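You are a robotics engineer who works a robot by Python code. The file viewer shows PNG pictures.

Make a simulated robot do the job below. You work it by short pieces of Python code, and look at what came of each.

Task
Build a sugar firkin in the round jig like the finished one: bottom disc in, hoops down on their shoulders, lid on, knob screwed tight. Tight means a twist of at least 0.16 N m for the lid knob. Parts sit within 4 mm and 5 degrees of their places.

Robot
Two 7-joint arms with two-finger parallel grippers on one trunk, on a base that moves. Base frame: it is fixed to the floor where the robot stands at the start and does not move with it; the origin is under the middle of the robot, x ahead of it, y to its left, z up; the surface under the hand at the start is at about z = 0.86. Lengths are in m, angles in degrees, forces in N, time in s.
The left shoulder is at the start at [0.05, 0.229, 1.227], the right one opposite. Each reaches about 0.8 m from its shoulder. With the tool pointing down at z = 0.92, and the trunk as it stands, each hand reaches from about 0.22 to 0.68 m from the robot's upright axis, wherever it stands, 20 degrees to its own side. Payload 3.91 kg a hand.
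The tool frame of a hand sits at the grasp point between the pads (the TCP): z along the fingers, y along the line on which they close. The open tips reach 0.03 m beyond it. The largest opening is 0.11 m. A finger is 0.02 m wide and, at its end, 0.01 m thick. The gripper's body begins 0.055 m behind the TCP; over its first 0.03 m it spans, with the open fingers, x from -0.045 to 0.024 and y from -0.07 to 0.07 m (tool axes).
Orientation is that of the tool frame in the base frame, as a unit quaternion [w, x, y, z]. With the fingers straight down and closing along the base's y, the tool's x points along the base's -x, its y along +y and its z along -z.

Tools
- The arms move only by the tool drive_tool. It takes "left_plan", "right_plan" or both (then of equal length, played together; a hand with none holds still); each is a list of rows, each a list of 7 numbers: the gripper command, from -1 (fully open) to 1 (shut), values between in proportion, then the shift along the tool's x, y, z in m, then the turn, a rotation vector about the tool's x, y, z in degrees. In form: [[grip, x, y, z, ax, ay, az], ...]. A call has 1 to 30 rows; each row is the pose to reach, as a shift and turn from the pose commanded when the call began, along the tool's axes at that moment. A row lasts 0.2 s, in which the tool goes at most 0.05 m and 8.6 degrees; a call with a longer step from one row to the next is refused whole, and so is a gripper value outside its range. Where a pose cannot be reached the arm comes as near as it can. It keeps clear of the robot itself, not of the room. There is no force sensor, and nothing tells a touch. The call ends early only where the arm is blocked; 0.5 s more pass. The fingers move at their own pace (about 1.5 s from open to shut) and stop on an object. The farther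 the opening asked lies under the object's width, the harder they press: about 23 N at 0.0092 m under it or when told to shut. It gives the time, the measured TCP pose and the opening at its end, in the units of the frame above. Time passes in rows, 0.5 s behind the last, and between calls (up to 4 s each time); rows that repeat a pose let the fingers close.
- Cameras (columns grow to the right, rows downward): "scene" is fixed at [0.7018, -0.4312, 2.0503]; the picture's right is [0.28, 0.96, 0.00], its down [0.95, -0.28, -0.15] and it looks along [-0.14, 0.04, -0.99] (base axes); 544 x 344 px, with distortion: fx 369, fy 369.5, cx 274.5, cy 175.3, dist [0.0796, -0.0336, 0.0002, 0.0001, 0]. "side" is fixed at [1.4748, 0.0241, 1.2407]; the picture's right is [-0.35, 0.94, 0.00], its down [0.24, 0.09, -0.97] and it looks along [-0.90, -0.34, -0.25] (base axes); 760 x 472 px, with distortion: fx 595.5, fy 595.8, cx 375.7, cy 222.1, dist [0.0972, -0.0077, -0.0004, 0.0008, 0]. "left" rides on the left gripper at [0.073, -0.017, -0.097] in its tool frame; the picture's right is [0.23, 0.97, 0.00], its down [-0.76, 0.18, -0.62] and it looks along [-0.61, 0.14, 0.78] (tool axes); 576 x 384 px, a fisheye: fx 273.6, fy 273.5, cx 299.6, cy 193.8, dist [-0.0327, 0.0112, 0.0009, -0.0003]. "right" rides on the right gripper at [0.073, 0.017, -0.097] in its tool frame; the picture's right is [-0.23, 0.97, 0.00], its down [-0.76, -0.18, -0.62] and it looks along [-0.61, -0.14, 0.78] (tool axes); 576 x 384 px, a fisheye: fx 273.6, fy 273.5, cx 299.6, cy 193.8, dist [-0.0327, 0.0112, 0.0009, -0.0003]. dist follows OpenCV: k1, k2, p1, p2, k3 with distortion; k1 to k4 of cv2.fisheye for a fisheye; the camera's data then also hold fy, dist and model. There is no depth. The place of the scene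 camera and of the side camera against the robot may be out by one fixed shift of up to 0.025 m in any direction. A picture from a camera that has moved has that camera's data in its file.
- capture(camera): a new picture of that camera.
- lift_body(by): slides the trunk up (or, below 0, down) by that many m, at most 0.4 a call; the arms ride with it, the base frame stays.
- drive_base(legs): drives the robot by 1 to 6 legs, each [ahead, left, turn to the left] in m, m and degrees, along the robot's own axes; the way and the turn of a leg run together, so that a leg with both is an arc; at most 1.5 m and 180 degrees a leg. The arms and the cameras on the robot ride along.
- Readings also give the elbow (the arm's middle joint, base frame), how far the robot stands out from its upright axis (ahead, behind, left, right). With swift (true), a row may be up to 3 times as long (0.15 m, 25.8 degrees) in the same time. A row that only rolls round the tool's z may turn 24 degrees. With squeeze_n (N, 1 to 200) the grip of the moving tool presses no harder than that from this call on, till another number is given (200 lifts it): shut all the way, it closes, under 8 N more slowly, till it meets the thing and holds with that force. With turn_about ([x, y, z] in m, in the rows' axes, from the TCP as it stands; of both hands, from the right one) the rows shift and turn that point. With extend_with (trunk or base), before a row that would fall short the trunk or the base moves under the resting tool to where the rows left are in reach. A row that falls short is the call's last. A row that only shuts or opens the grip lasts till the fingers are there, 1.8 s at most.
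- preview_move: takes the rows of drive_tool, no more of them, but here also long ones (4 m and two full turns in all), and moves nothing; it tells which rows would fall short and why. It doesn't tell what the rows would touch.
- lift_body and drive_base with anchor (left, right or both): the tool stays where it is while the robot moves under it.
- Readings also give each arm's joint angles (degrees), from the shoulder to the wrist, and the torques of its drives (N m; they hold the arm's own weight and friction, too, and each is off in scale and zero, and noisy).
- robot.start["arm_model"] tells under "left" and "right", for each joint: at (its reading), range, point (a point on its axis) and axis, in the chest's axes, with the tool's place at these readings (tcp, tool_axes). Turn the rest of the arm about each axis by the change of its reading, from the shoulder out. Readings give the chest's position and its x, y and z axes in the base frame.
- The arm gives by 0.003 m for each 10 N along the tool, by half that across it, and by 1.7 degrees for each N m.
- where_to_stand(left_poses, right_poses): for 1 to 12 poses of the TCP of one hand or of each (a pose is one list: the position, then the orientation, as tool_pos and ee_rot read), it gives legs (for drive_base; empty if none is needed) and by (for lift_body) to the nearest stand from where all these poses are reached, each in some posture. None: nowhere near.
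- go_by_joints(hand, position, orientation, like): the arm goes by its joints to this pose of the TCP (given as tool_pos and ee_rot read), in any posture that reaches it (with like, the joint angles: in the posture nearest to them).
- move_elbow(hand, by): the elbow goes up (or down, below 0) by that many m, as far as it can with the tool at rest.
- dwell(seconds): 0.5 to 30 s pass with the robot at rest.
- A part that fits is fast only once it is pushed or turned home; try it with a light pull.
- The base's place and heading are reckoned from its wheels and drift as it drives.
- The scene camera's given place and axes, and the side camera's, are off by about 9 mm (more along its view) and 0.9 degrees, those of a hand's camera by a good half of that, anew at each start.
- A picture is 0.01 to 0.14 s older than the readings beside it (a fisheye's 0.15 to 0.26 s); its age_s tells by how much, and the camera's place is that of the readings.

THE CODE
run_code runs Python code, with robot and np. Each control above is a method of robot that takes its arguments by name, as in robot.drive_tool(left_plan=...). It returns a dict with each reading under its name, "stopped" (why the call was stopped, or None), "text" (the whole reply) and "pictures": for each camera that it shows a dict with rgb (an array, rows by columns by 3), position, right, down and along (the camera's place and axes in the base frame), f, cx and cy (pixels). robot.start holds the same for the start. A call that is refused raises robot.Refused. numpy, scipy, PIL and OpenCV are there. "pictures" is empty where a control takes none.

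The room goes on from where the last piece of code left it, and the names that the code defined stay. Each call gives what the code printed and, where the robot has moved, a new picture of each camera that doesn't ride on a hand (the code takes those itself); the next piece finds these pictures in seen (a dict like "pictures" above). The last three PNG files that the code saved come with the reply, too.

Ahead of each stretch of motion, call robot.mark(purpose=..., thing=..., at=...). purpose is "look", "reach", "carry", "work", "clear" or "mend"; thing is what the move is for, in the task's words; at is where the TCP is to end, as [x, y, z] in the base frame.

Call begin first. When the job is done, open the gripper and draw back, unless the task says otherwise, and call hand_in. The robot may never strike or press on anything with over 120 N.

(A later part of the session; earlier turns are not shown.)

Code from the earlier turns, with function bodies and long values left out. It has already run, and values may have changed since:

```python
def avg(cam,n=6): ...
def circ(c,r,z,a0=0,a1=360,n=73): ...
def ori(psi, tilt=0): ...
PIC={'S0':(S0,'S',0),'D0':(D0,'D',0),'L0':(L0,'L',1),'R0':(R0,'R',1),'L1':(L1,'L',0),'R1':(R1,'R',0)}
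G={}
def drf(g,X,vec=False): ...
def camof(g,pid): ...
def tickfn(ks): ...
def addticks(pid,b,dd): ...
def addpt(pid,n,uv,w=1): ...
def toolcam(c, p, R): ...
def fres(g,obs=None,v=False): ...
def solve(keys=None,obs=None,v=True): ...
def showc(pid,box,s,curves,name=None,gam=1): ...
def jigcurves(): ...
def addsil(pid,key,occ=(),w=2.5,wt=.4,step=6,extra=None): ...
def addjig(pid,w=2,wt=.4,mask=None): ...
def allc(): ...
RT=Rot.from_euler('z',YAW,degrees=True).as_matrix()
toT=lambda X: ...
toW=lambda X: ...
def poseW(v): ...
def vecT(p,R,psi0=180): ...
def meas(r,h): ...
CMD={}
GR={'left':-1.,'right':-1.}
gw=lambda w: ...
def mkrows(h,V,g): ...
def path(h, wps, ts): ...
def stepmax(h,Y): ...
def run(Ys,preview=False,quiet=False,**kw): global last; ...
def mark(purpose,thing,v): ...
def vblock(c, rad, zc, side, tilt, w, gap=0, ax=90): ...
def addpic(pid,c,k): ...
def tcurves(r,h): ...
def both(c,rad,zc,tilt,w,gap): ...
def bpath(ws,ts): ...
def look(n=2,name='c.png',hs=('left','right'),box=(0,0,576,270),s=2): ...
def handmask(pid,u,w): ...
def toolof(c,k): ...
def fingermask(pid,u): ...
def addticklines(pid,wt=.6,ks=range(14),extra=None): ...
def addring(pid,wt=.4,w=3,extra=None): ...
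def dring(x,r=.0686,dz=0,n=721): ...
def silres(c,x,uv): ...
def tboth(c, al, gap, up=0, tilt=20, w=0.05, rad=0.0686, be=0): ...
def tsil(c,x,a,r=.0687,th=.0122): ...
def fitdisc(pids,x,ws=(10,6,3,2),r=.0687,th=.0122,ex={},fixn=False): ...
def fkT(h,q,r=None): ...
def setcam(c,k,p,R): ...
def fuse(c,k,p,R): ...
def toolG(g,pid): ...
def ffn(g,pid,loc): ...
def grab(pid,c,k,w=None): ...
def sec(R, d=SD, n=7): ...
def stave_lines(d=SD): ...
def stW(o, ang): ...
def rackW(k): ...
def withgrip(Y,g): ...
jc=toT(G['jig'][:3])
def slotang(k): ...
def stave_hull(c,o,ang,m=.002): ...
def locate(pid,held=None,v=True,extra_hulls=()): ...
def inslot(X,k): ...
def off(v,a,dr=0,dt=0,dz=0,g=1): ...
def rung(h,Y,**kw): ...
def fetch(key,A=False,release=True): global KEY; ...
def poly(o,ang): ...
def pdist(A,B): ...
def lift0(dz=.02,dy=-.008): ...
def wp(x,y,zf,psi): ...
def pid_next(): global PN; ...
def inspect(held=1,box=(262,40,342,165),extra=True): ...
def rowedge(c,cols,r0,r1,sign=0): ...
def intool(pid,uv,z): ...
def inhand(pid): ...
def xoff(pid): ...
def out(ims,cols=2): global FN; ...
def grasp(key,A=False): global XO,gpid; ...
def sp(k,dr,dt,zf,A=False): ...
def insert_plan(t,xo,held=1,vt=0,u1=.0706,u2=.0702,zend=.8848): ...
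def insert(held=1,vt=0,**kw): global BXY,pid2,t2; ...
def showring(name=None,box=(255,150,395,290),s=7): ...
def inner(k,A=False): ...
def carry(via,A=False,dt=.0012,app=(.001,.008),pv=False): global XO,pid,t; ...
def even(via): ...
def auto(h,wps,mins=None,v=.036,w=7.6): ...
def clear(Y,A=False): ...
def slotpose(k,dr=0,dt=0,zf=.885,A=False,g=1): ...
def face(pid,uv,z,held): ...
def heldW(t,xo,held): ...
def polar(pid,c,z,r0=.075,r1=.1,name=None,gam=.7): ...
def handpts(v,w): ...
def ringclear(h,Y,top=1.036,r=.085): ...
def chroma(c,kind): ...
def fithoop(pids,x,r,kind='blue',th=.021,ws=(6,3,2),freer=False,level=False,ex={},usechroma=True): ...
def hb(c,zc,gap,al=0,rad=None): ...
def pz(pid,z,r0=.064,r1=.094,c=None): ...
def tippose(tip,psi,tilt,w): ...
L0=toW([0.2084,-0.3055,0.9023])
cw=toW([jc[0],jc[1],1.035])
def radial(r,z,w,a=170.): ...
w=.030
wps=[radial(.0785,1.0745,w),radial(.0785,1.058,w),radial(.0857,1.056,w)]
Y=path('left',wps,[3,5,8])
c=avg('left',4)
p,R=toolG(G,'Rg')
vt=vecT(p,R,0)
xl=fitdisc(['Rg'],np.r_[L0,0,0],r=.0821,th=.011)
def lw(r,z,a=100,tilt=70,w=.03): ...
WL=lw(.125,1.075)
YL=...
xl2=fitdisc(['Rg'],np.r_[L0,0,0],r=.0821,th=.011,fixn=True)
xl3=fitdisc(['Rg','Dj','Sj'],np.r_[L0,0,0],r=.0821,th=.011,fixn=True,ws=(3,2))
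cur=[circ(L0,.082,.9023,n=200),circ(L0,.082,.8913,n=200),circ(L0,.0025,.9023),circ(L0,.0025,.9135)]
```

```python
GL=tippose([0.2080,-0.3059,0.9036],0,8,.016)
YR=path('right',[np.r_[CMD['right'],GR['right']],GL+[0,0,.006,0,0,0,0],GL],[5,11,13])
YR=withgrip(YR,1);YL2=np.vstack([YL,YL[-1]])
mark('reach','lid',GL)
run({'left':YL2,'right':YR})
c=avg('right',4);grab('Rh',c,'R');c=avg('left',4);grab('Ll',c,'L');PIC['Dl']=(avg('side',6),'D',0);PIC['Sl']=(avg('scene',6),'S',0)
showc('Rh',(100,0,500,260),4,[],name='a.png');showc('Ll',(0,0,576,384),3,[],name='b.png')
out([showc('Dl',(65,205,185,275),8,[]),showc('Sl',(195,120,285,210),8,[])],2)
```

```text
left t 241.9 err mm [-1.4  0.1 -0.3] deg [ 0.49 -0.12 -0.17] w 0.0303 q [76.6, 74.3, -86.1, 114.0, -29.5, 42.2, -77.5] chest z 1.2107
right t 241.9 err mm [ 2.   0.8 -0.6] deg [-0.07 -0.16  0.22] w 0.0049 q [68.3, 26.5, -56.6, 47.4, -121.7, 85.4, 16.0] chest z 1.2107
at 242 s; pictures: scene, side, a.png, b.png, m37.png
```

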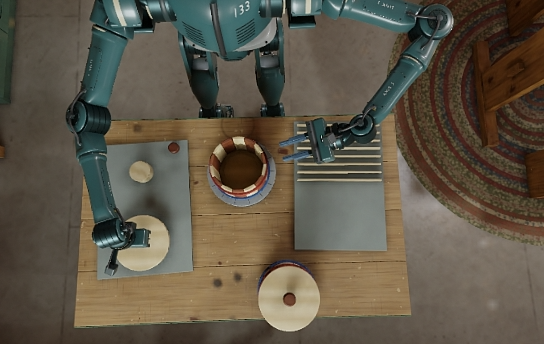

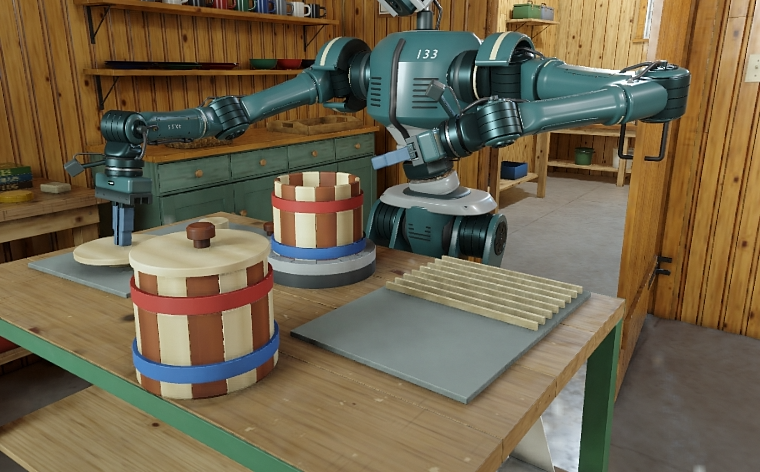

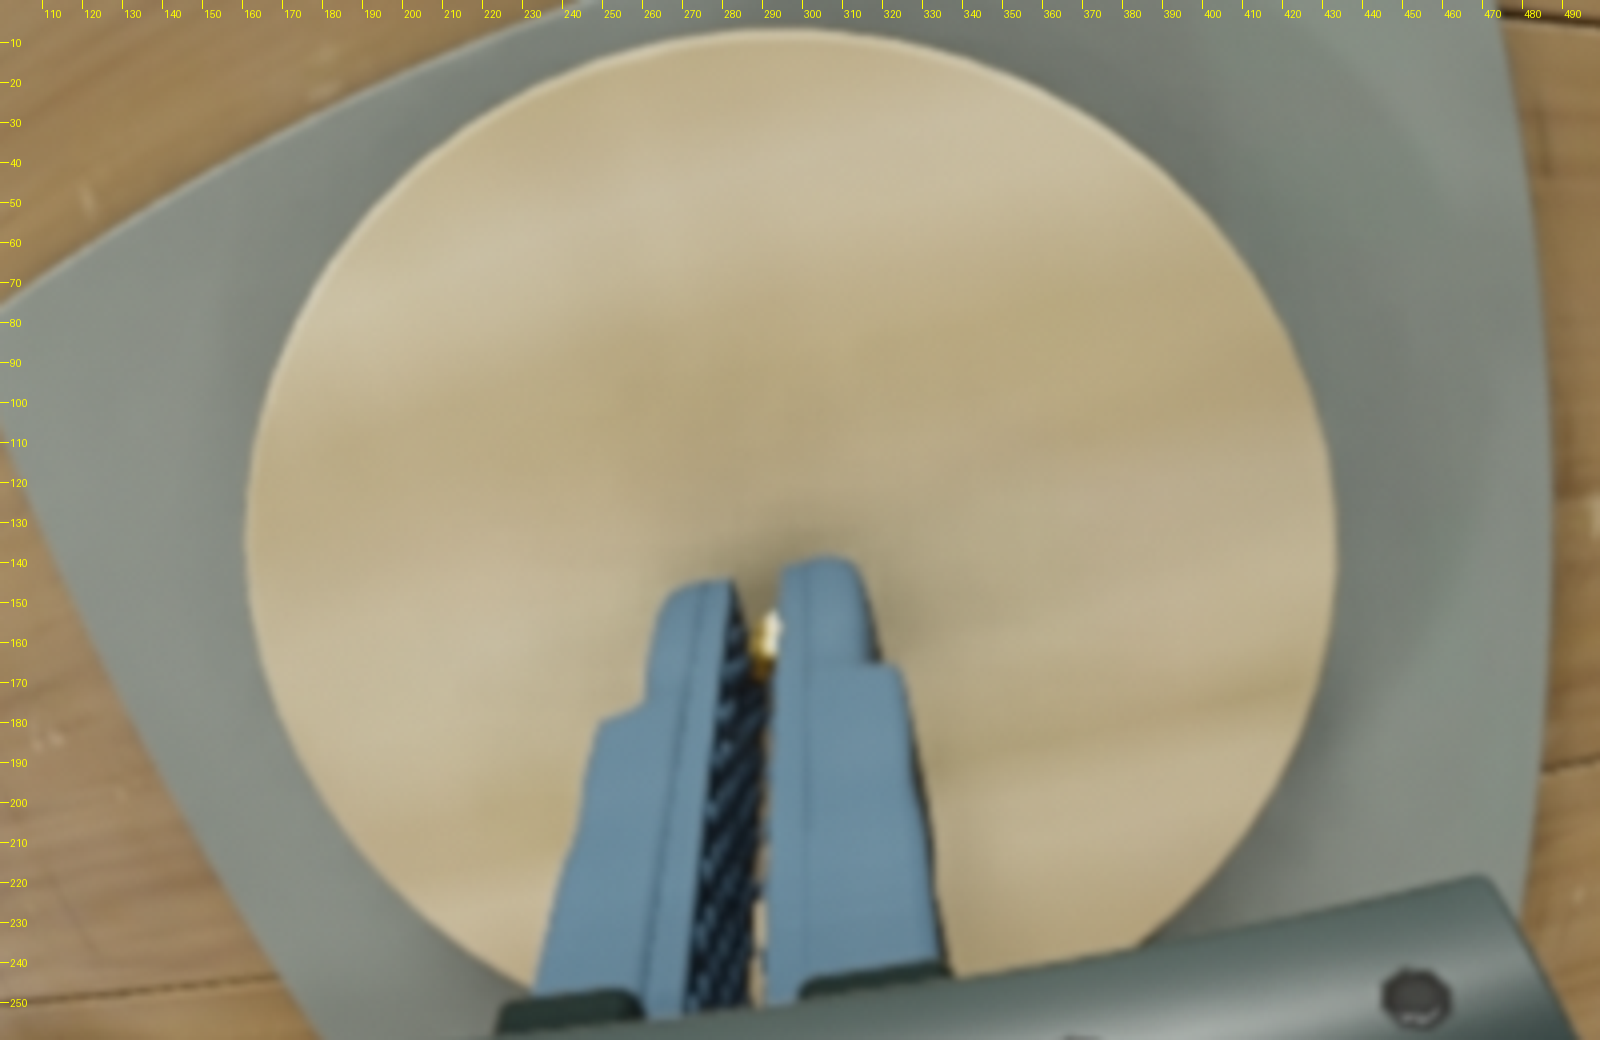

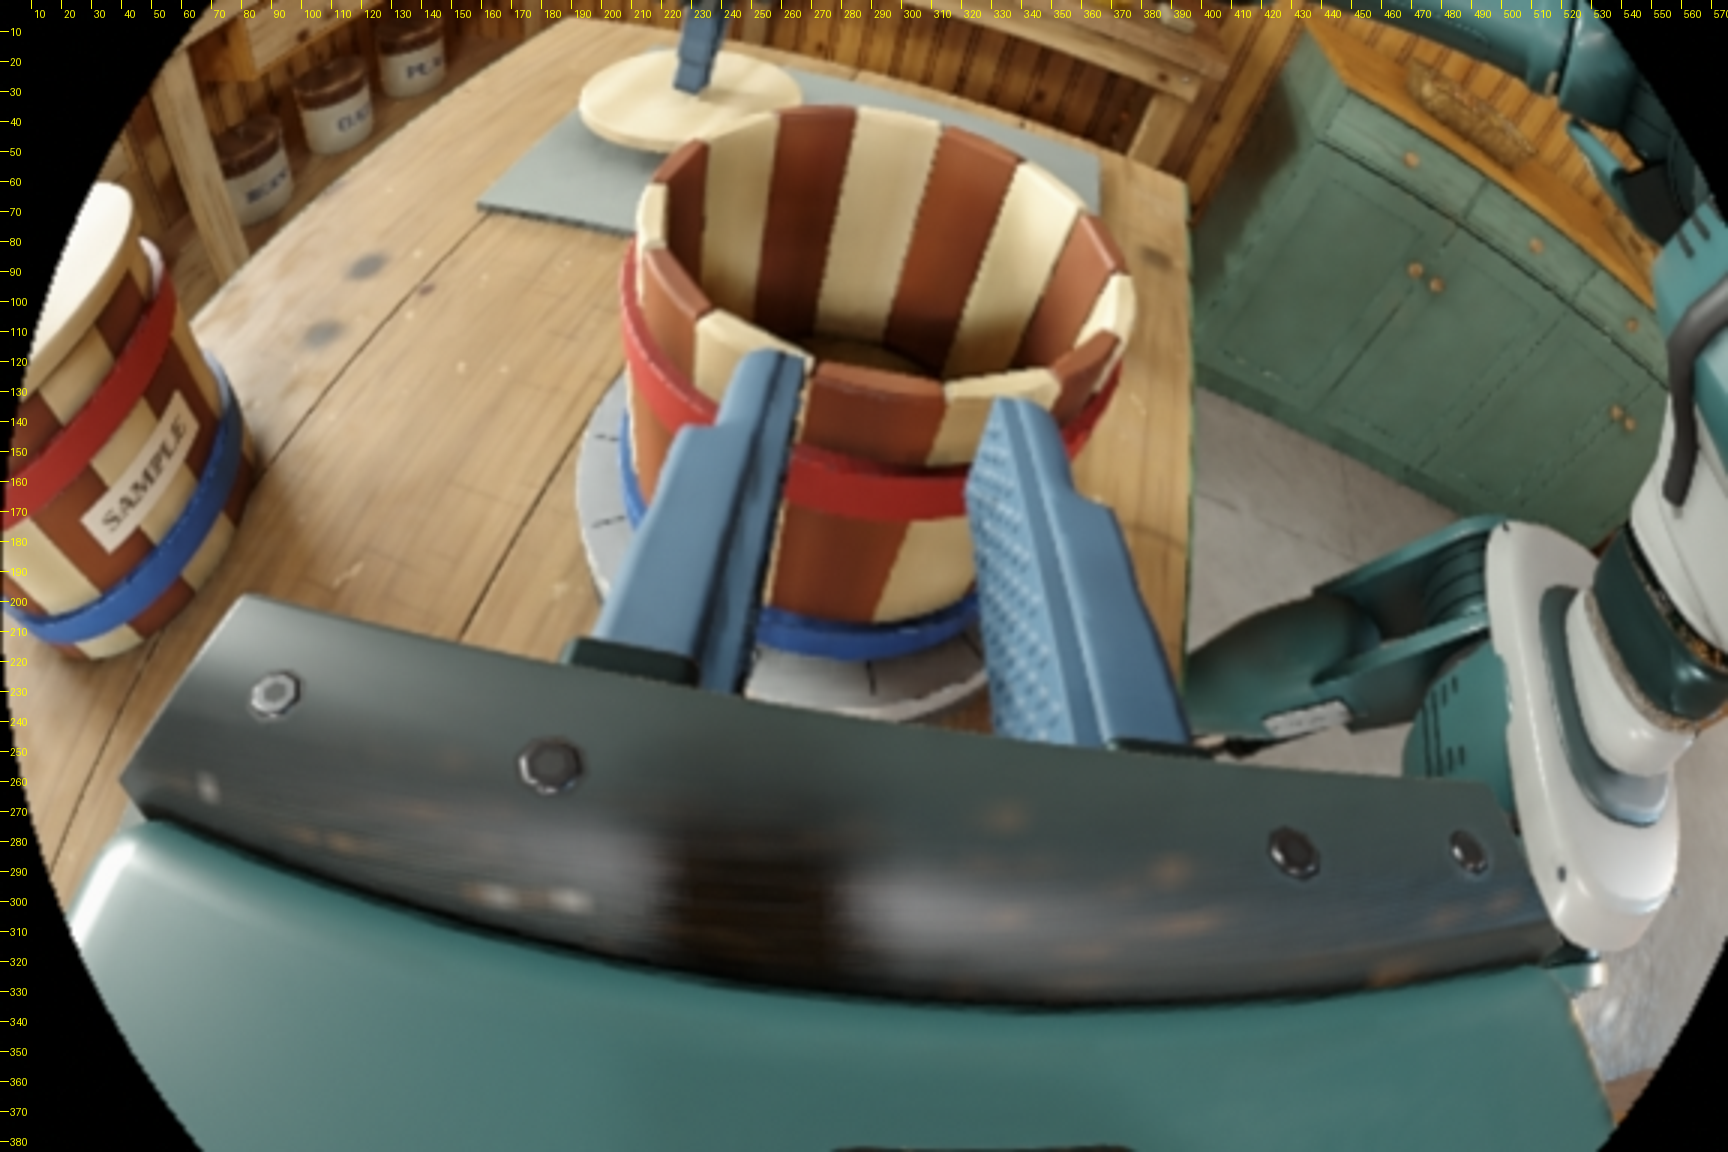

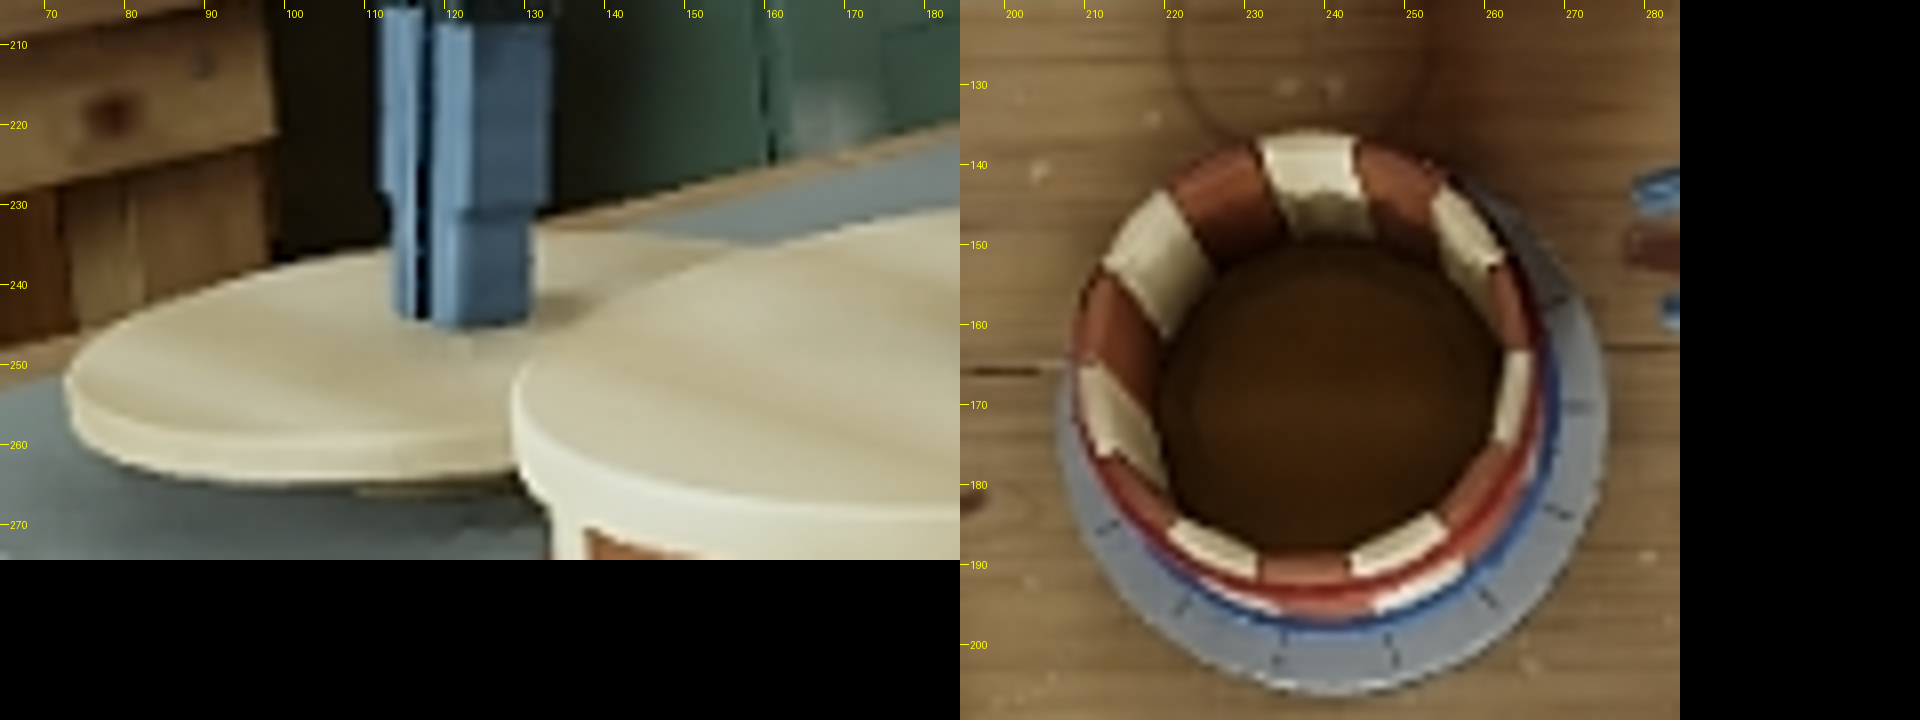

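```python
def inhand(pid,x):
    p,R=toolG(G,pid);n=np.r_[x[3:5],np.sqrt(1-x[3]**2-x[4]**2)];return np.round((x[:3]-p)@R*1e3,2),np.round(np.degrees(n@R)[:2],2)
xl0=fitdisc(['Rh'],xl3.copy(),r=.0821,th=.011,ws=(4,2));print(toT(xl0[:3]),inhand('Rh',xl0))
v=np.r_[CMD['right'],1]
mark('carry','lid',tippose([jc[0],jc[1],1.048],90,8,0))
Y=path('right',[v+[0,0,.004,0,0,0,0],v+[-.002,0,.025,0,0,0,0]],[2,5])
run({'right':Y})
c=avg('right',4);grab('Ri',c,'R');PIC['Dm']=(avg('side',6),'D',0)
xl1=fitdisc(['Ri'],xl0+[0,0,.025,0,0],r=.0821,th=.011,ws=(6,4,2));print(toT(xl1[:3]),np.degrees(xl1[3:]),inhand('Ri',xl1))
showc('Ri',(100,0,500,260),4,[dring(xl1,.0821)],name='a.png')
out([showc('Dm',(65,195,185,275),10,[])],1)
```

```text
n 67 med 0.07000067465238731
[ 0.2096 -0.3061  0.9015] (array([-0.51,  0.68, 31.96]), array([7.87, 0.23]))
right t 243.2 err mm [ 0.8  0.  -0. ] deg [-0.07 -0.16  0.22] w 0.0049 q [70.0, 27.8, -56.3, 50.3, -121.0, 88.5, 17.2] chest z 1.2107
n 67 med 0.10413208380196283
[ 0.2062 -0.3059  0.9261] [-0.1496 -0.5457] (array([-0.55,  0.71, 32.02]), array([7.76, 0.33]))
at 243 s; pictures: scene, side, a.png, m38.png
```

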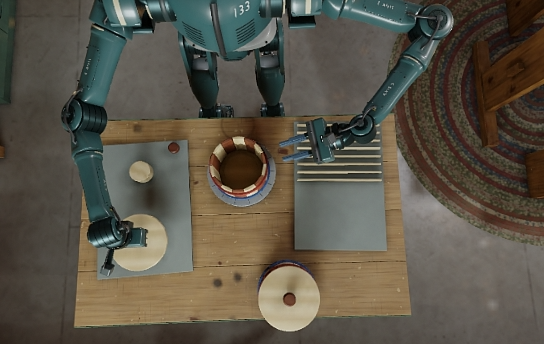

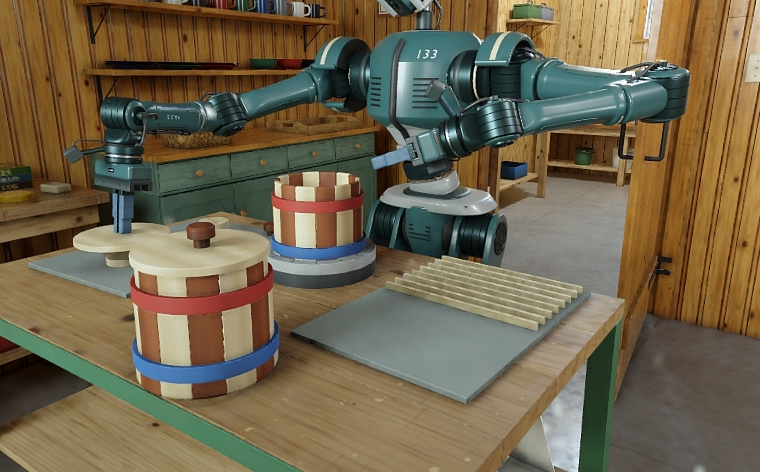

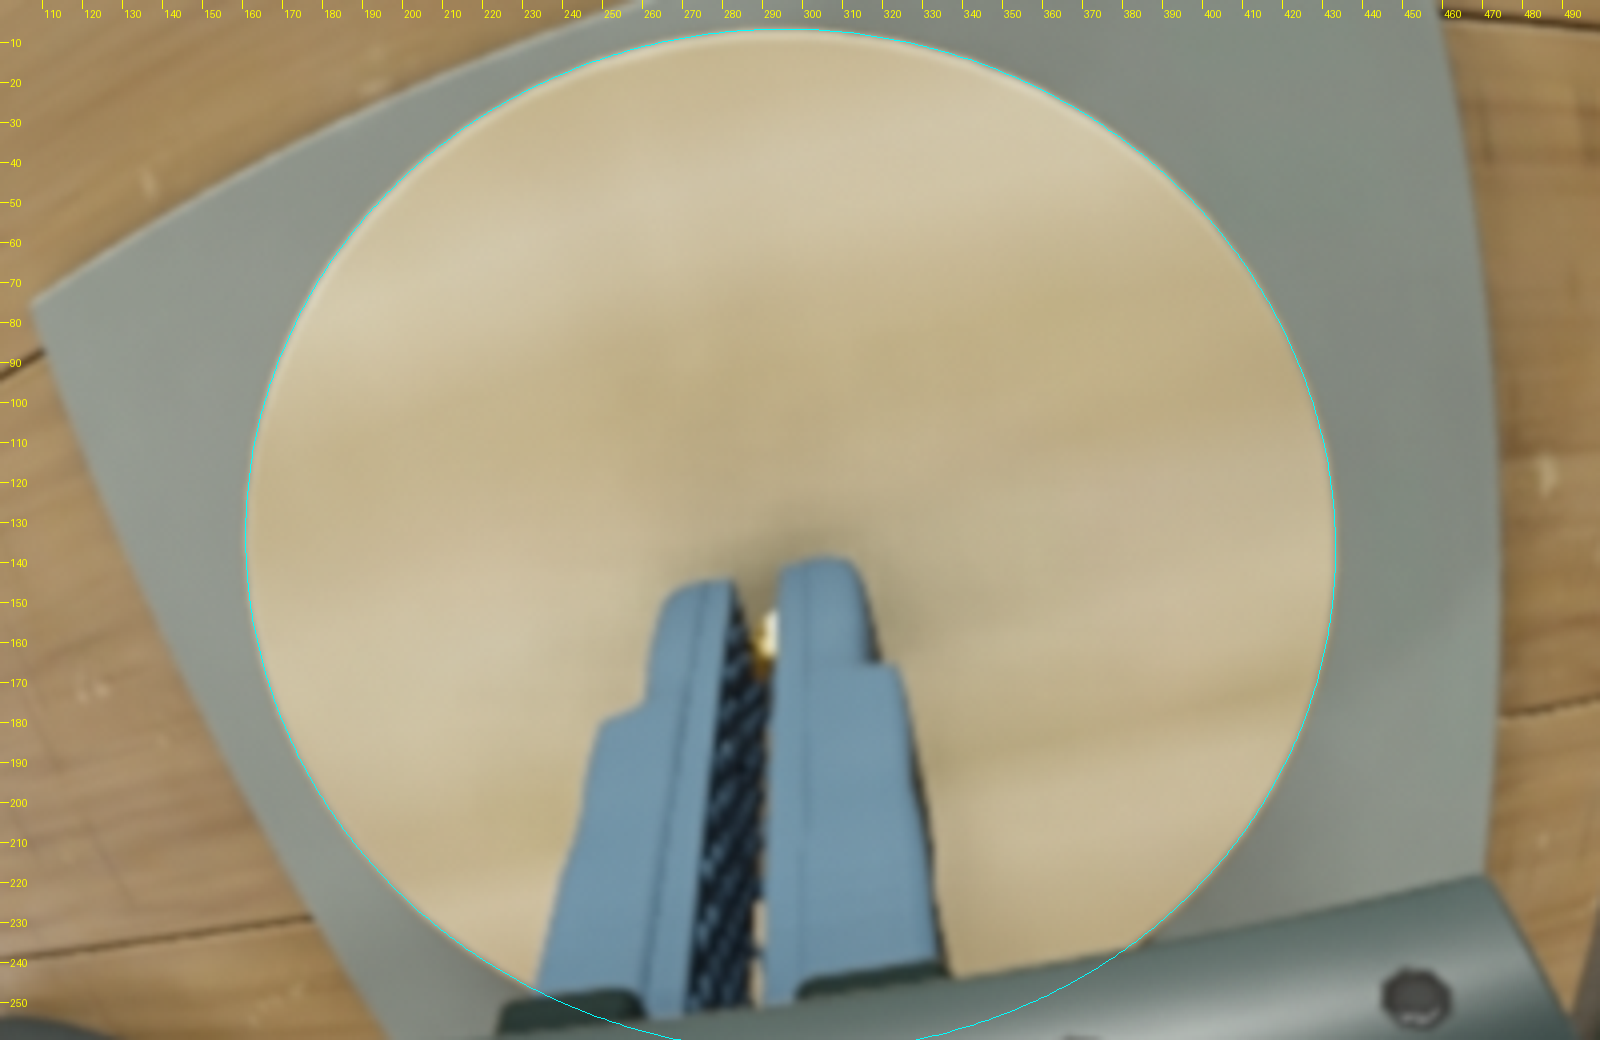

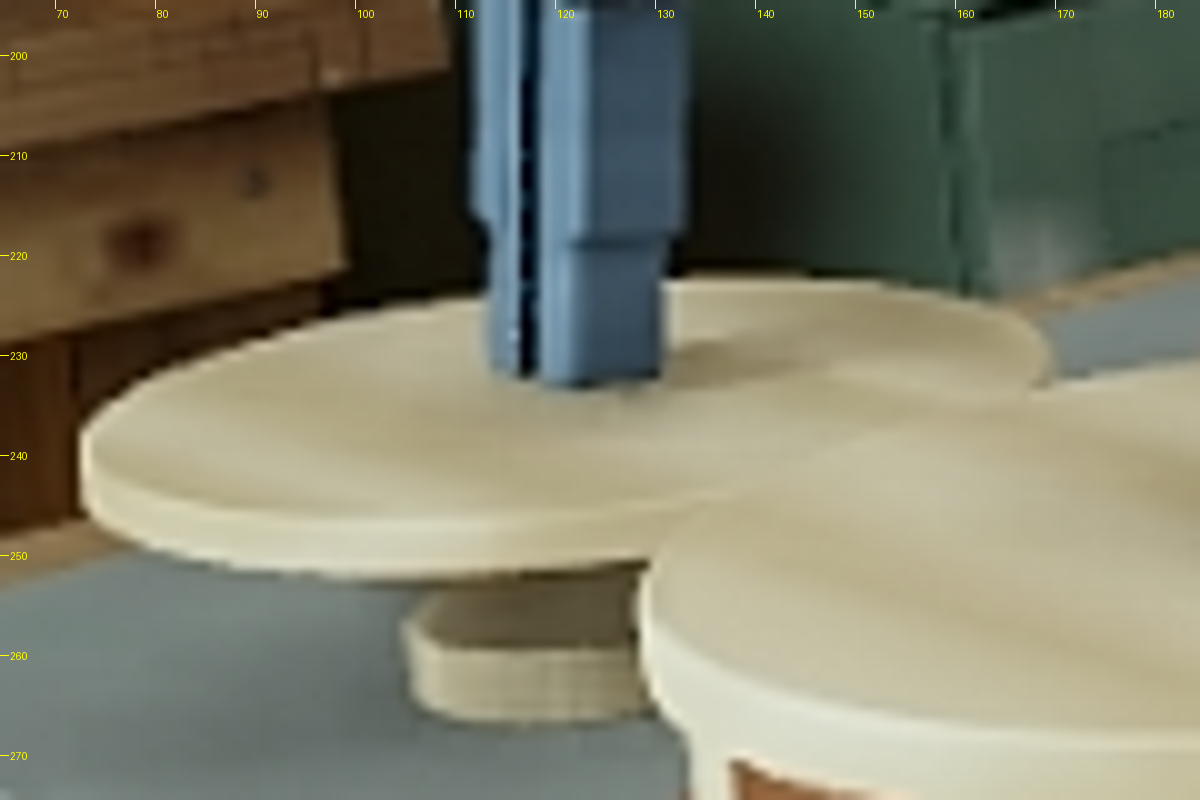

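```python
LH=np.array([-0.55,0.7,32.0])*1e-3
def lidpose(c,psi,tilt=8,lean=0): return np.r_[np.array(c)-ori(psi,tilt)@LH,psi,tilt,lean,1]
bias=np.array([.0010,0,.0002])
RC=np.array([-0.0002,0.0013,0])
H=lidpose(RC+[0,0,1.062]-bias,90)
wps=[lidpose([0.185,-0.28,1.0],12),lidpose([0.115,-0.17,1.085],45),lidpose([0.022,-0.03,1.083],82),H]
Y=auto('right',wps,mins=[3,3,3,4],v=.033)
print(np.round(Y,3))
for v in Y:
    c=v[:3]+ori(v[3],v[4])@LH;print(round(np.linalg.norm(c[:2]-RC[:2]),3),round(c[2]-.018,3),end=' | ')
r=run({'right':Y},preview=True)
```

```text
[[ 0.198 -0.302  0.976  2.378  8.     0.     1.   ]
 [ 0.19  -0.292  1.005  6.731  8.     0.     1.   ]
 [ 0.181 -0.281  1.031 11.777  8.     0.     1.   ]
 [ 0.171 -0.265  1.053 17.401  8.     0.     1.   ]
 [ 0.157 -0.244  1.077 24.2    8.     0.     1.   ]
 [ 0.141 -0.219  1.098 31.669  8.     0.     1.   ]
 [ 0.124 -0.192  1.113 39.296  8.     0.     1.   ]
 [ 0.108 -0.167  1.117 46.636  8.     0.     1.   ]
 [ 0.089 -0.138  1.117 54.66   8.     0.     1.   ]
 [ 0.069 -0.107  1.116 62.887  8.     0.     1.   ]
 [ 0.049 -0.076  1.116 70.994  8.     0.     1.   ]
 [ 0.032 -0.05   1.115 77.797  8.     0.     1.   ]
 [ 0.02  -0.033  1.115 82.182  8.     0.     1.   ]
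 [ 0.012 -0.022  1.111 85.107  8.     0.     1.   ]
 [ 0.005 -0.012  1.104 87.605  8.     0.     1.   ]
 [ 0.    -0.005  1.097 89.346  8.     0.     1.   ]
 [-0.002 -0.003  1.094 90.     8.     0.     1.   ]]
0.365 0.927 | 0.352 0.955 | 0.337 0.981 | 0.318 1.004 | 0.292 1.028 | 0.262 1.049 | 0.23 1.063 | 0.199 1.067 | 0.164 1.067 | 0.127 1.067 | 0.09 1.066 | 0.058 1.066 | 0.038 1.065 | 0.023 1.061 | 0.011 1.054 | 0.003 1.047 | 0.001 1.044 | right 17 steps 0.037 8.2
every row is in reach
at 243 s; pictures: scene, side
```

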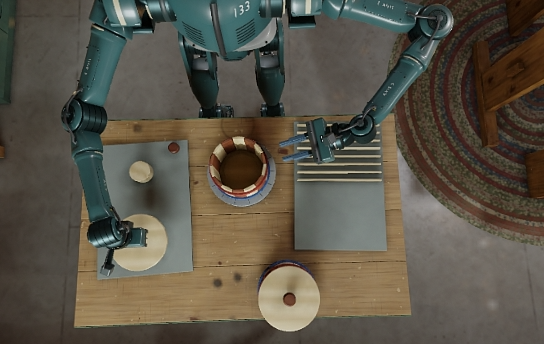

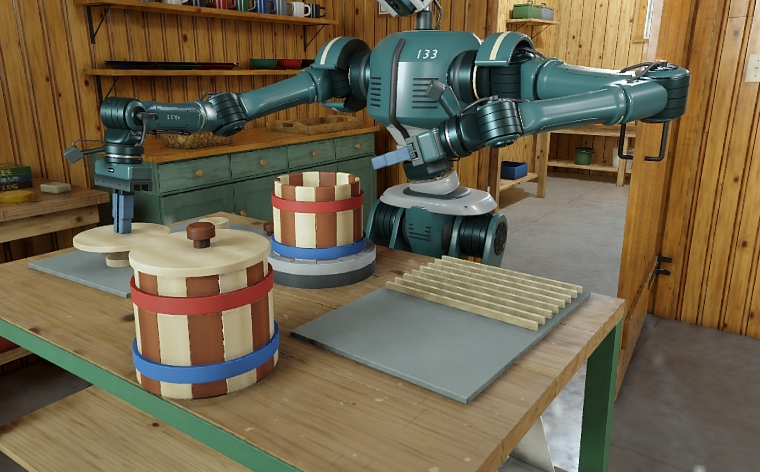

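```python
run({'right':Y})
c=avg('right',4);grab('Rj',c,'R');c=avg('left',4);grab('Lm',c,'L');PIC['Dn']=(avg('side',6),'D',0);PIC['Sn']=(avg('scene',6),'S',0)
x0=np.r_[toW(RC+[0,0,1.062]),0,0]
xa=fitdisc(['Rj'],x0,r=.0821,th=.011,ws=(6,4,2));print('R',toT(xa[:3]),np.degrees(np.r_[xa[3:],0]@RT)[:2],inhand('Rj',xa))
cur=[dring(xa,.0821),dring(xa,.0821,-.011),circ(toW(RC),.0787,1.033,n=200)]
showc('Rj',(0,0,576,300),3,cur,name='a.png');showc('Lm',(170,0,420,190),7,cur,name='b.png')
out([showc('Dn',(255,135,385,225),7,[]),showc('Dn',(255,135,385,225),7,cur)],2)
```

```text
right t 247.0 err mm [ 0.6  0.7 -0.3] deg [ 0.19 -0.13 -0.13] w 0.0049 q [87.1, 14.7, -74.1, 92.1, -90.8, 97.5, -11.6] chest z 1.214
n 67 med 0.12520047820808927
R [-0.0001  0.0015  1.062 ] [-0.2765 -0.0793] (array([-0.67,  0.66, 31.62]), array([ 7.78, -0.14]))
at 247 s; pictures: scene, side, a.png, b.png, m39.png
```

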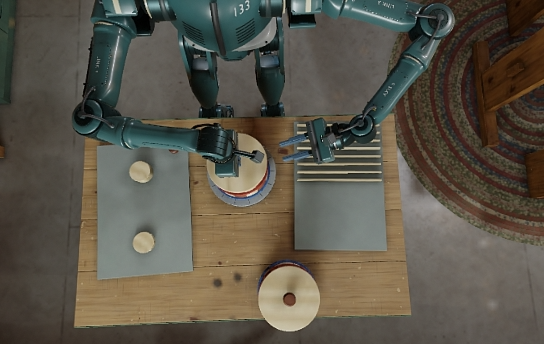

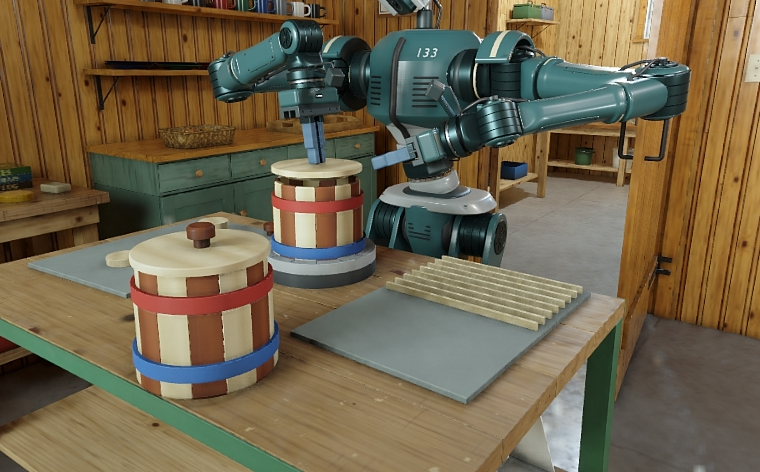

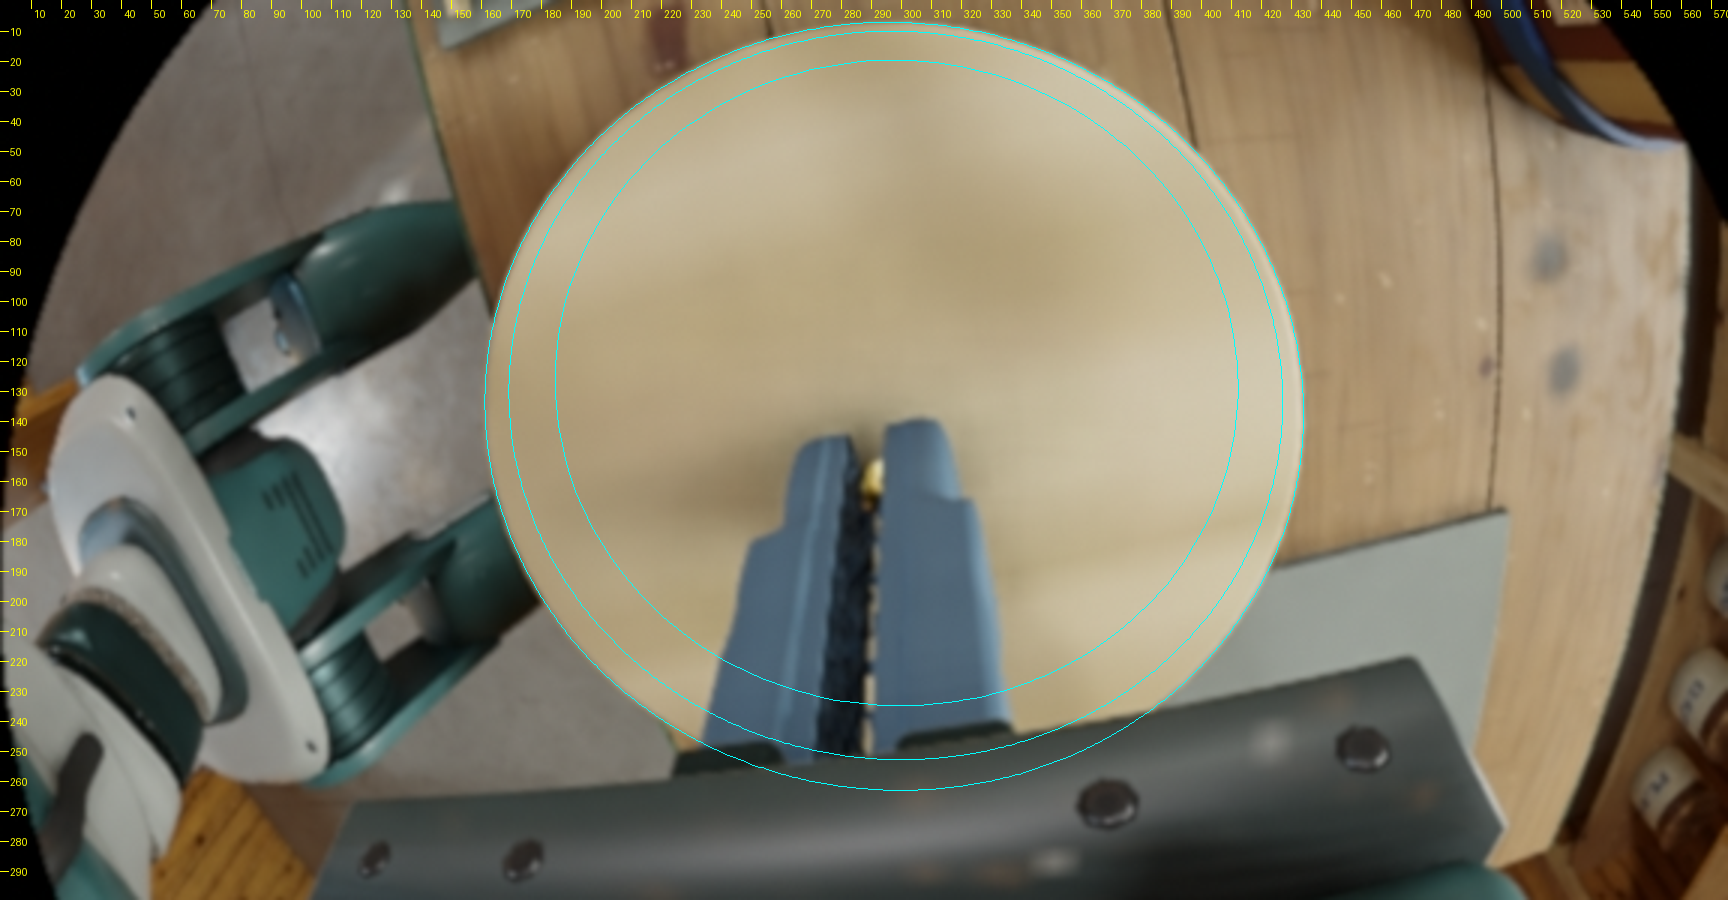

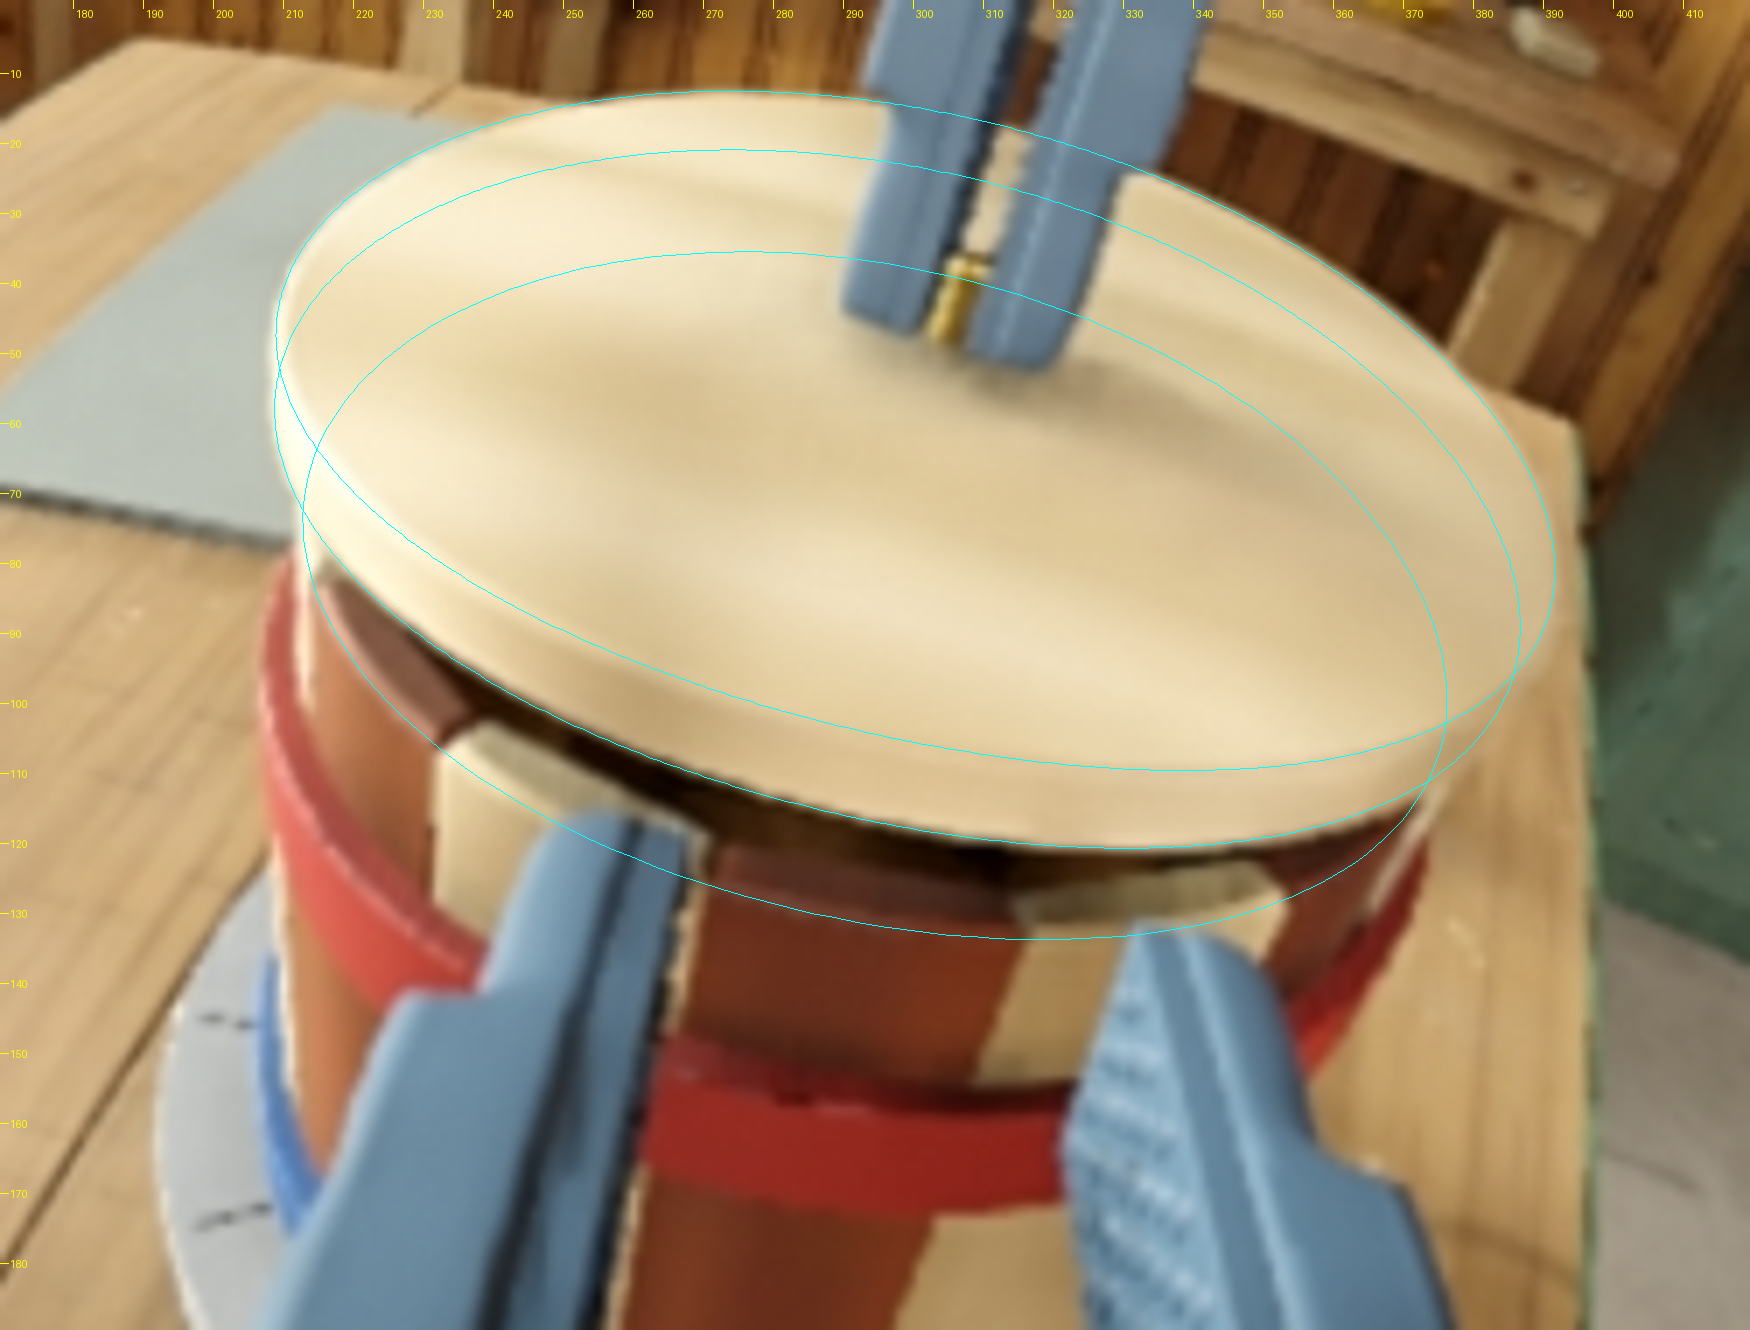

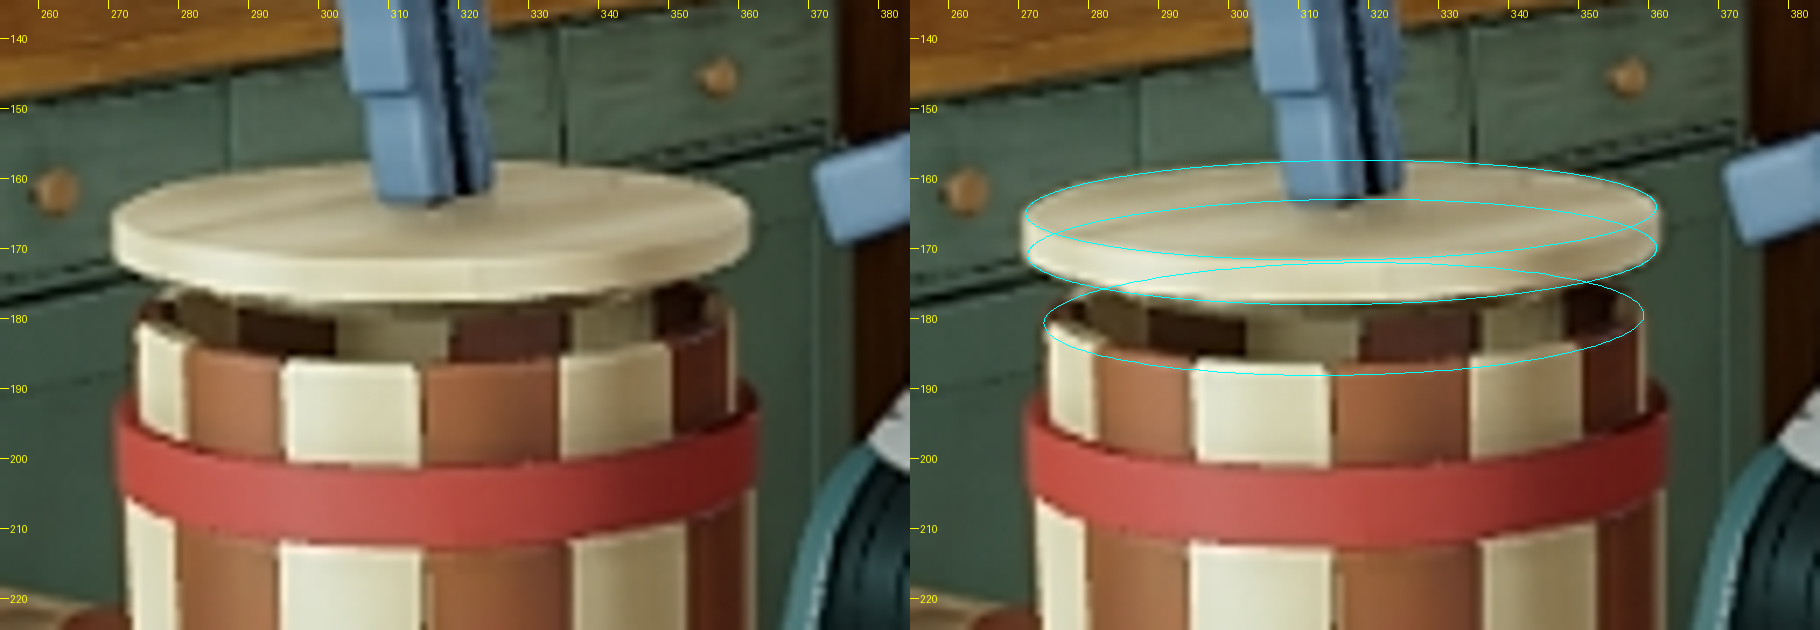

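```python
v=np.r_[CMD['right'],1]
Y=path('right',[v+[0,0,-.008,0,0,0,0],v+[0,0,-.019,0,0,0,0]],[2,7])
mark('carry','lid',Y[-1])
run({'right':Y})
c=avg('right',4);grab('Rk',c,'R');c=avg('left',4);grab('Ln',c,'L');PIC['Do']=(avg('side',6),'D',0);PIC['So']=(avg('scene',6),'S',0)
x0=np.r_[toW(RC+[0,0,1.046]),0,0]
xa=fitdisc(['Rk'],x0,r=.0821,th=.011,ws=(6,4,2));print('R',toT(xa[:3]),np.degrees(np.r_[xa[3:],0]@RT)[:2],inhand('Rk',xa))
xb=fitdisc(['Rk','Ln','Do'],x0,r=.0821,th=.011,ws=(3,2));print('all',toT(xb[:3]),np.degrees(np.r_[xb[3:],0]@RT)[:2])
showc('Ln',(170,0,420,190),7,[],name='b.png')
out([showc('Do',(255,135,385,225),7,[]),showc('Do',(115,205,285,325),5,[])],2)
```

```text
right t 248.5 err mm [0.5 0.9 3.1] deg [ 0.19 -0.13 -0.13] w 0.0049 q [85.5, 15.1, -75.2, 92.9, -92.2, 96.0, -11.6] chest z 1.2141
n 66 med 0.10067282497462808
R [-0.0012  0.0012  1.0461] [ 0.0469 -0.1145] (array([-0.71,  0.64, 31.62]), array([7.78, 0.16]))
n 205 med 0.2536230401860628
all [-0.0012  0.0014  1.0456] [ 0.0002 -0.0168]
at 249 s; pictures: scene, side, b.png, m40.png
```

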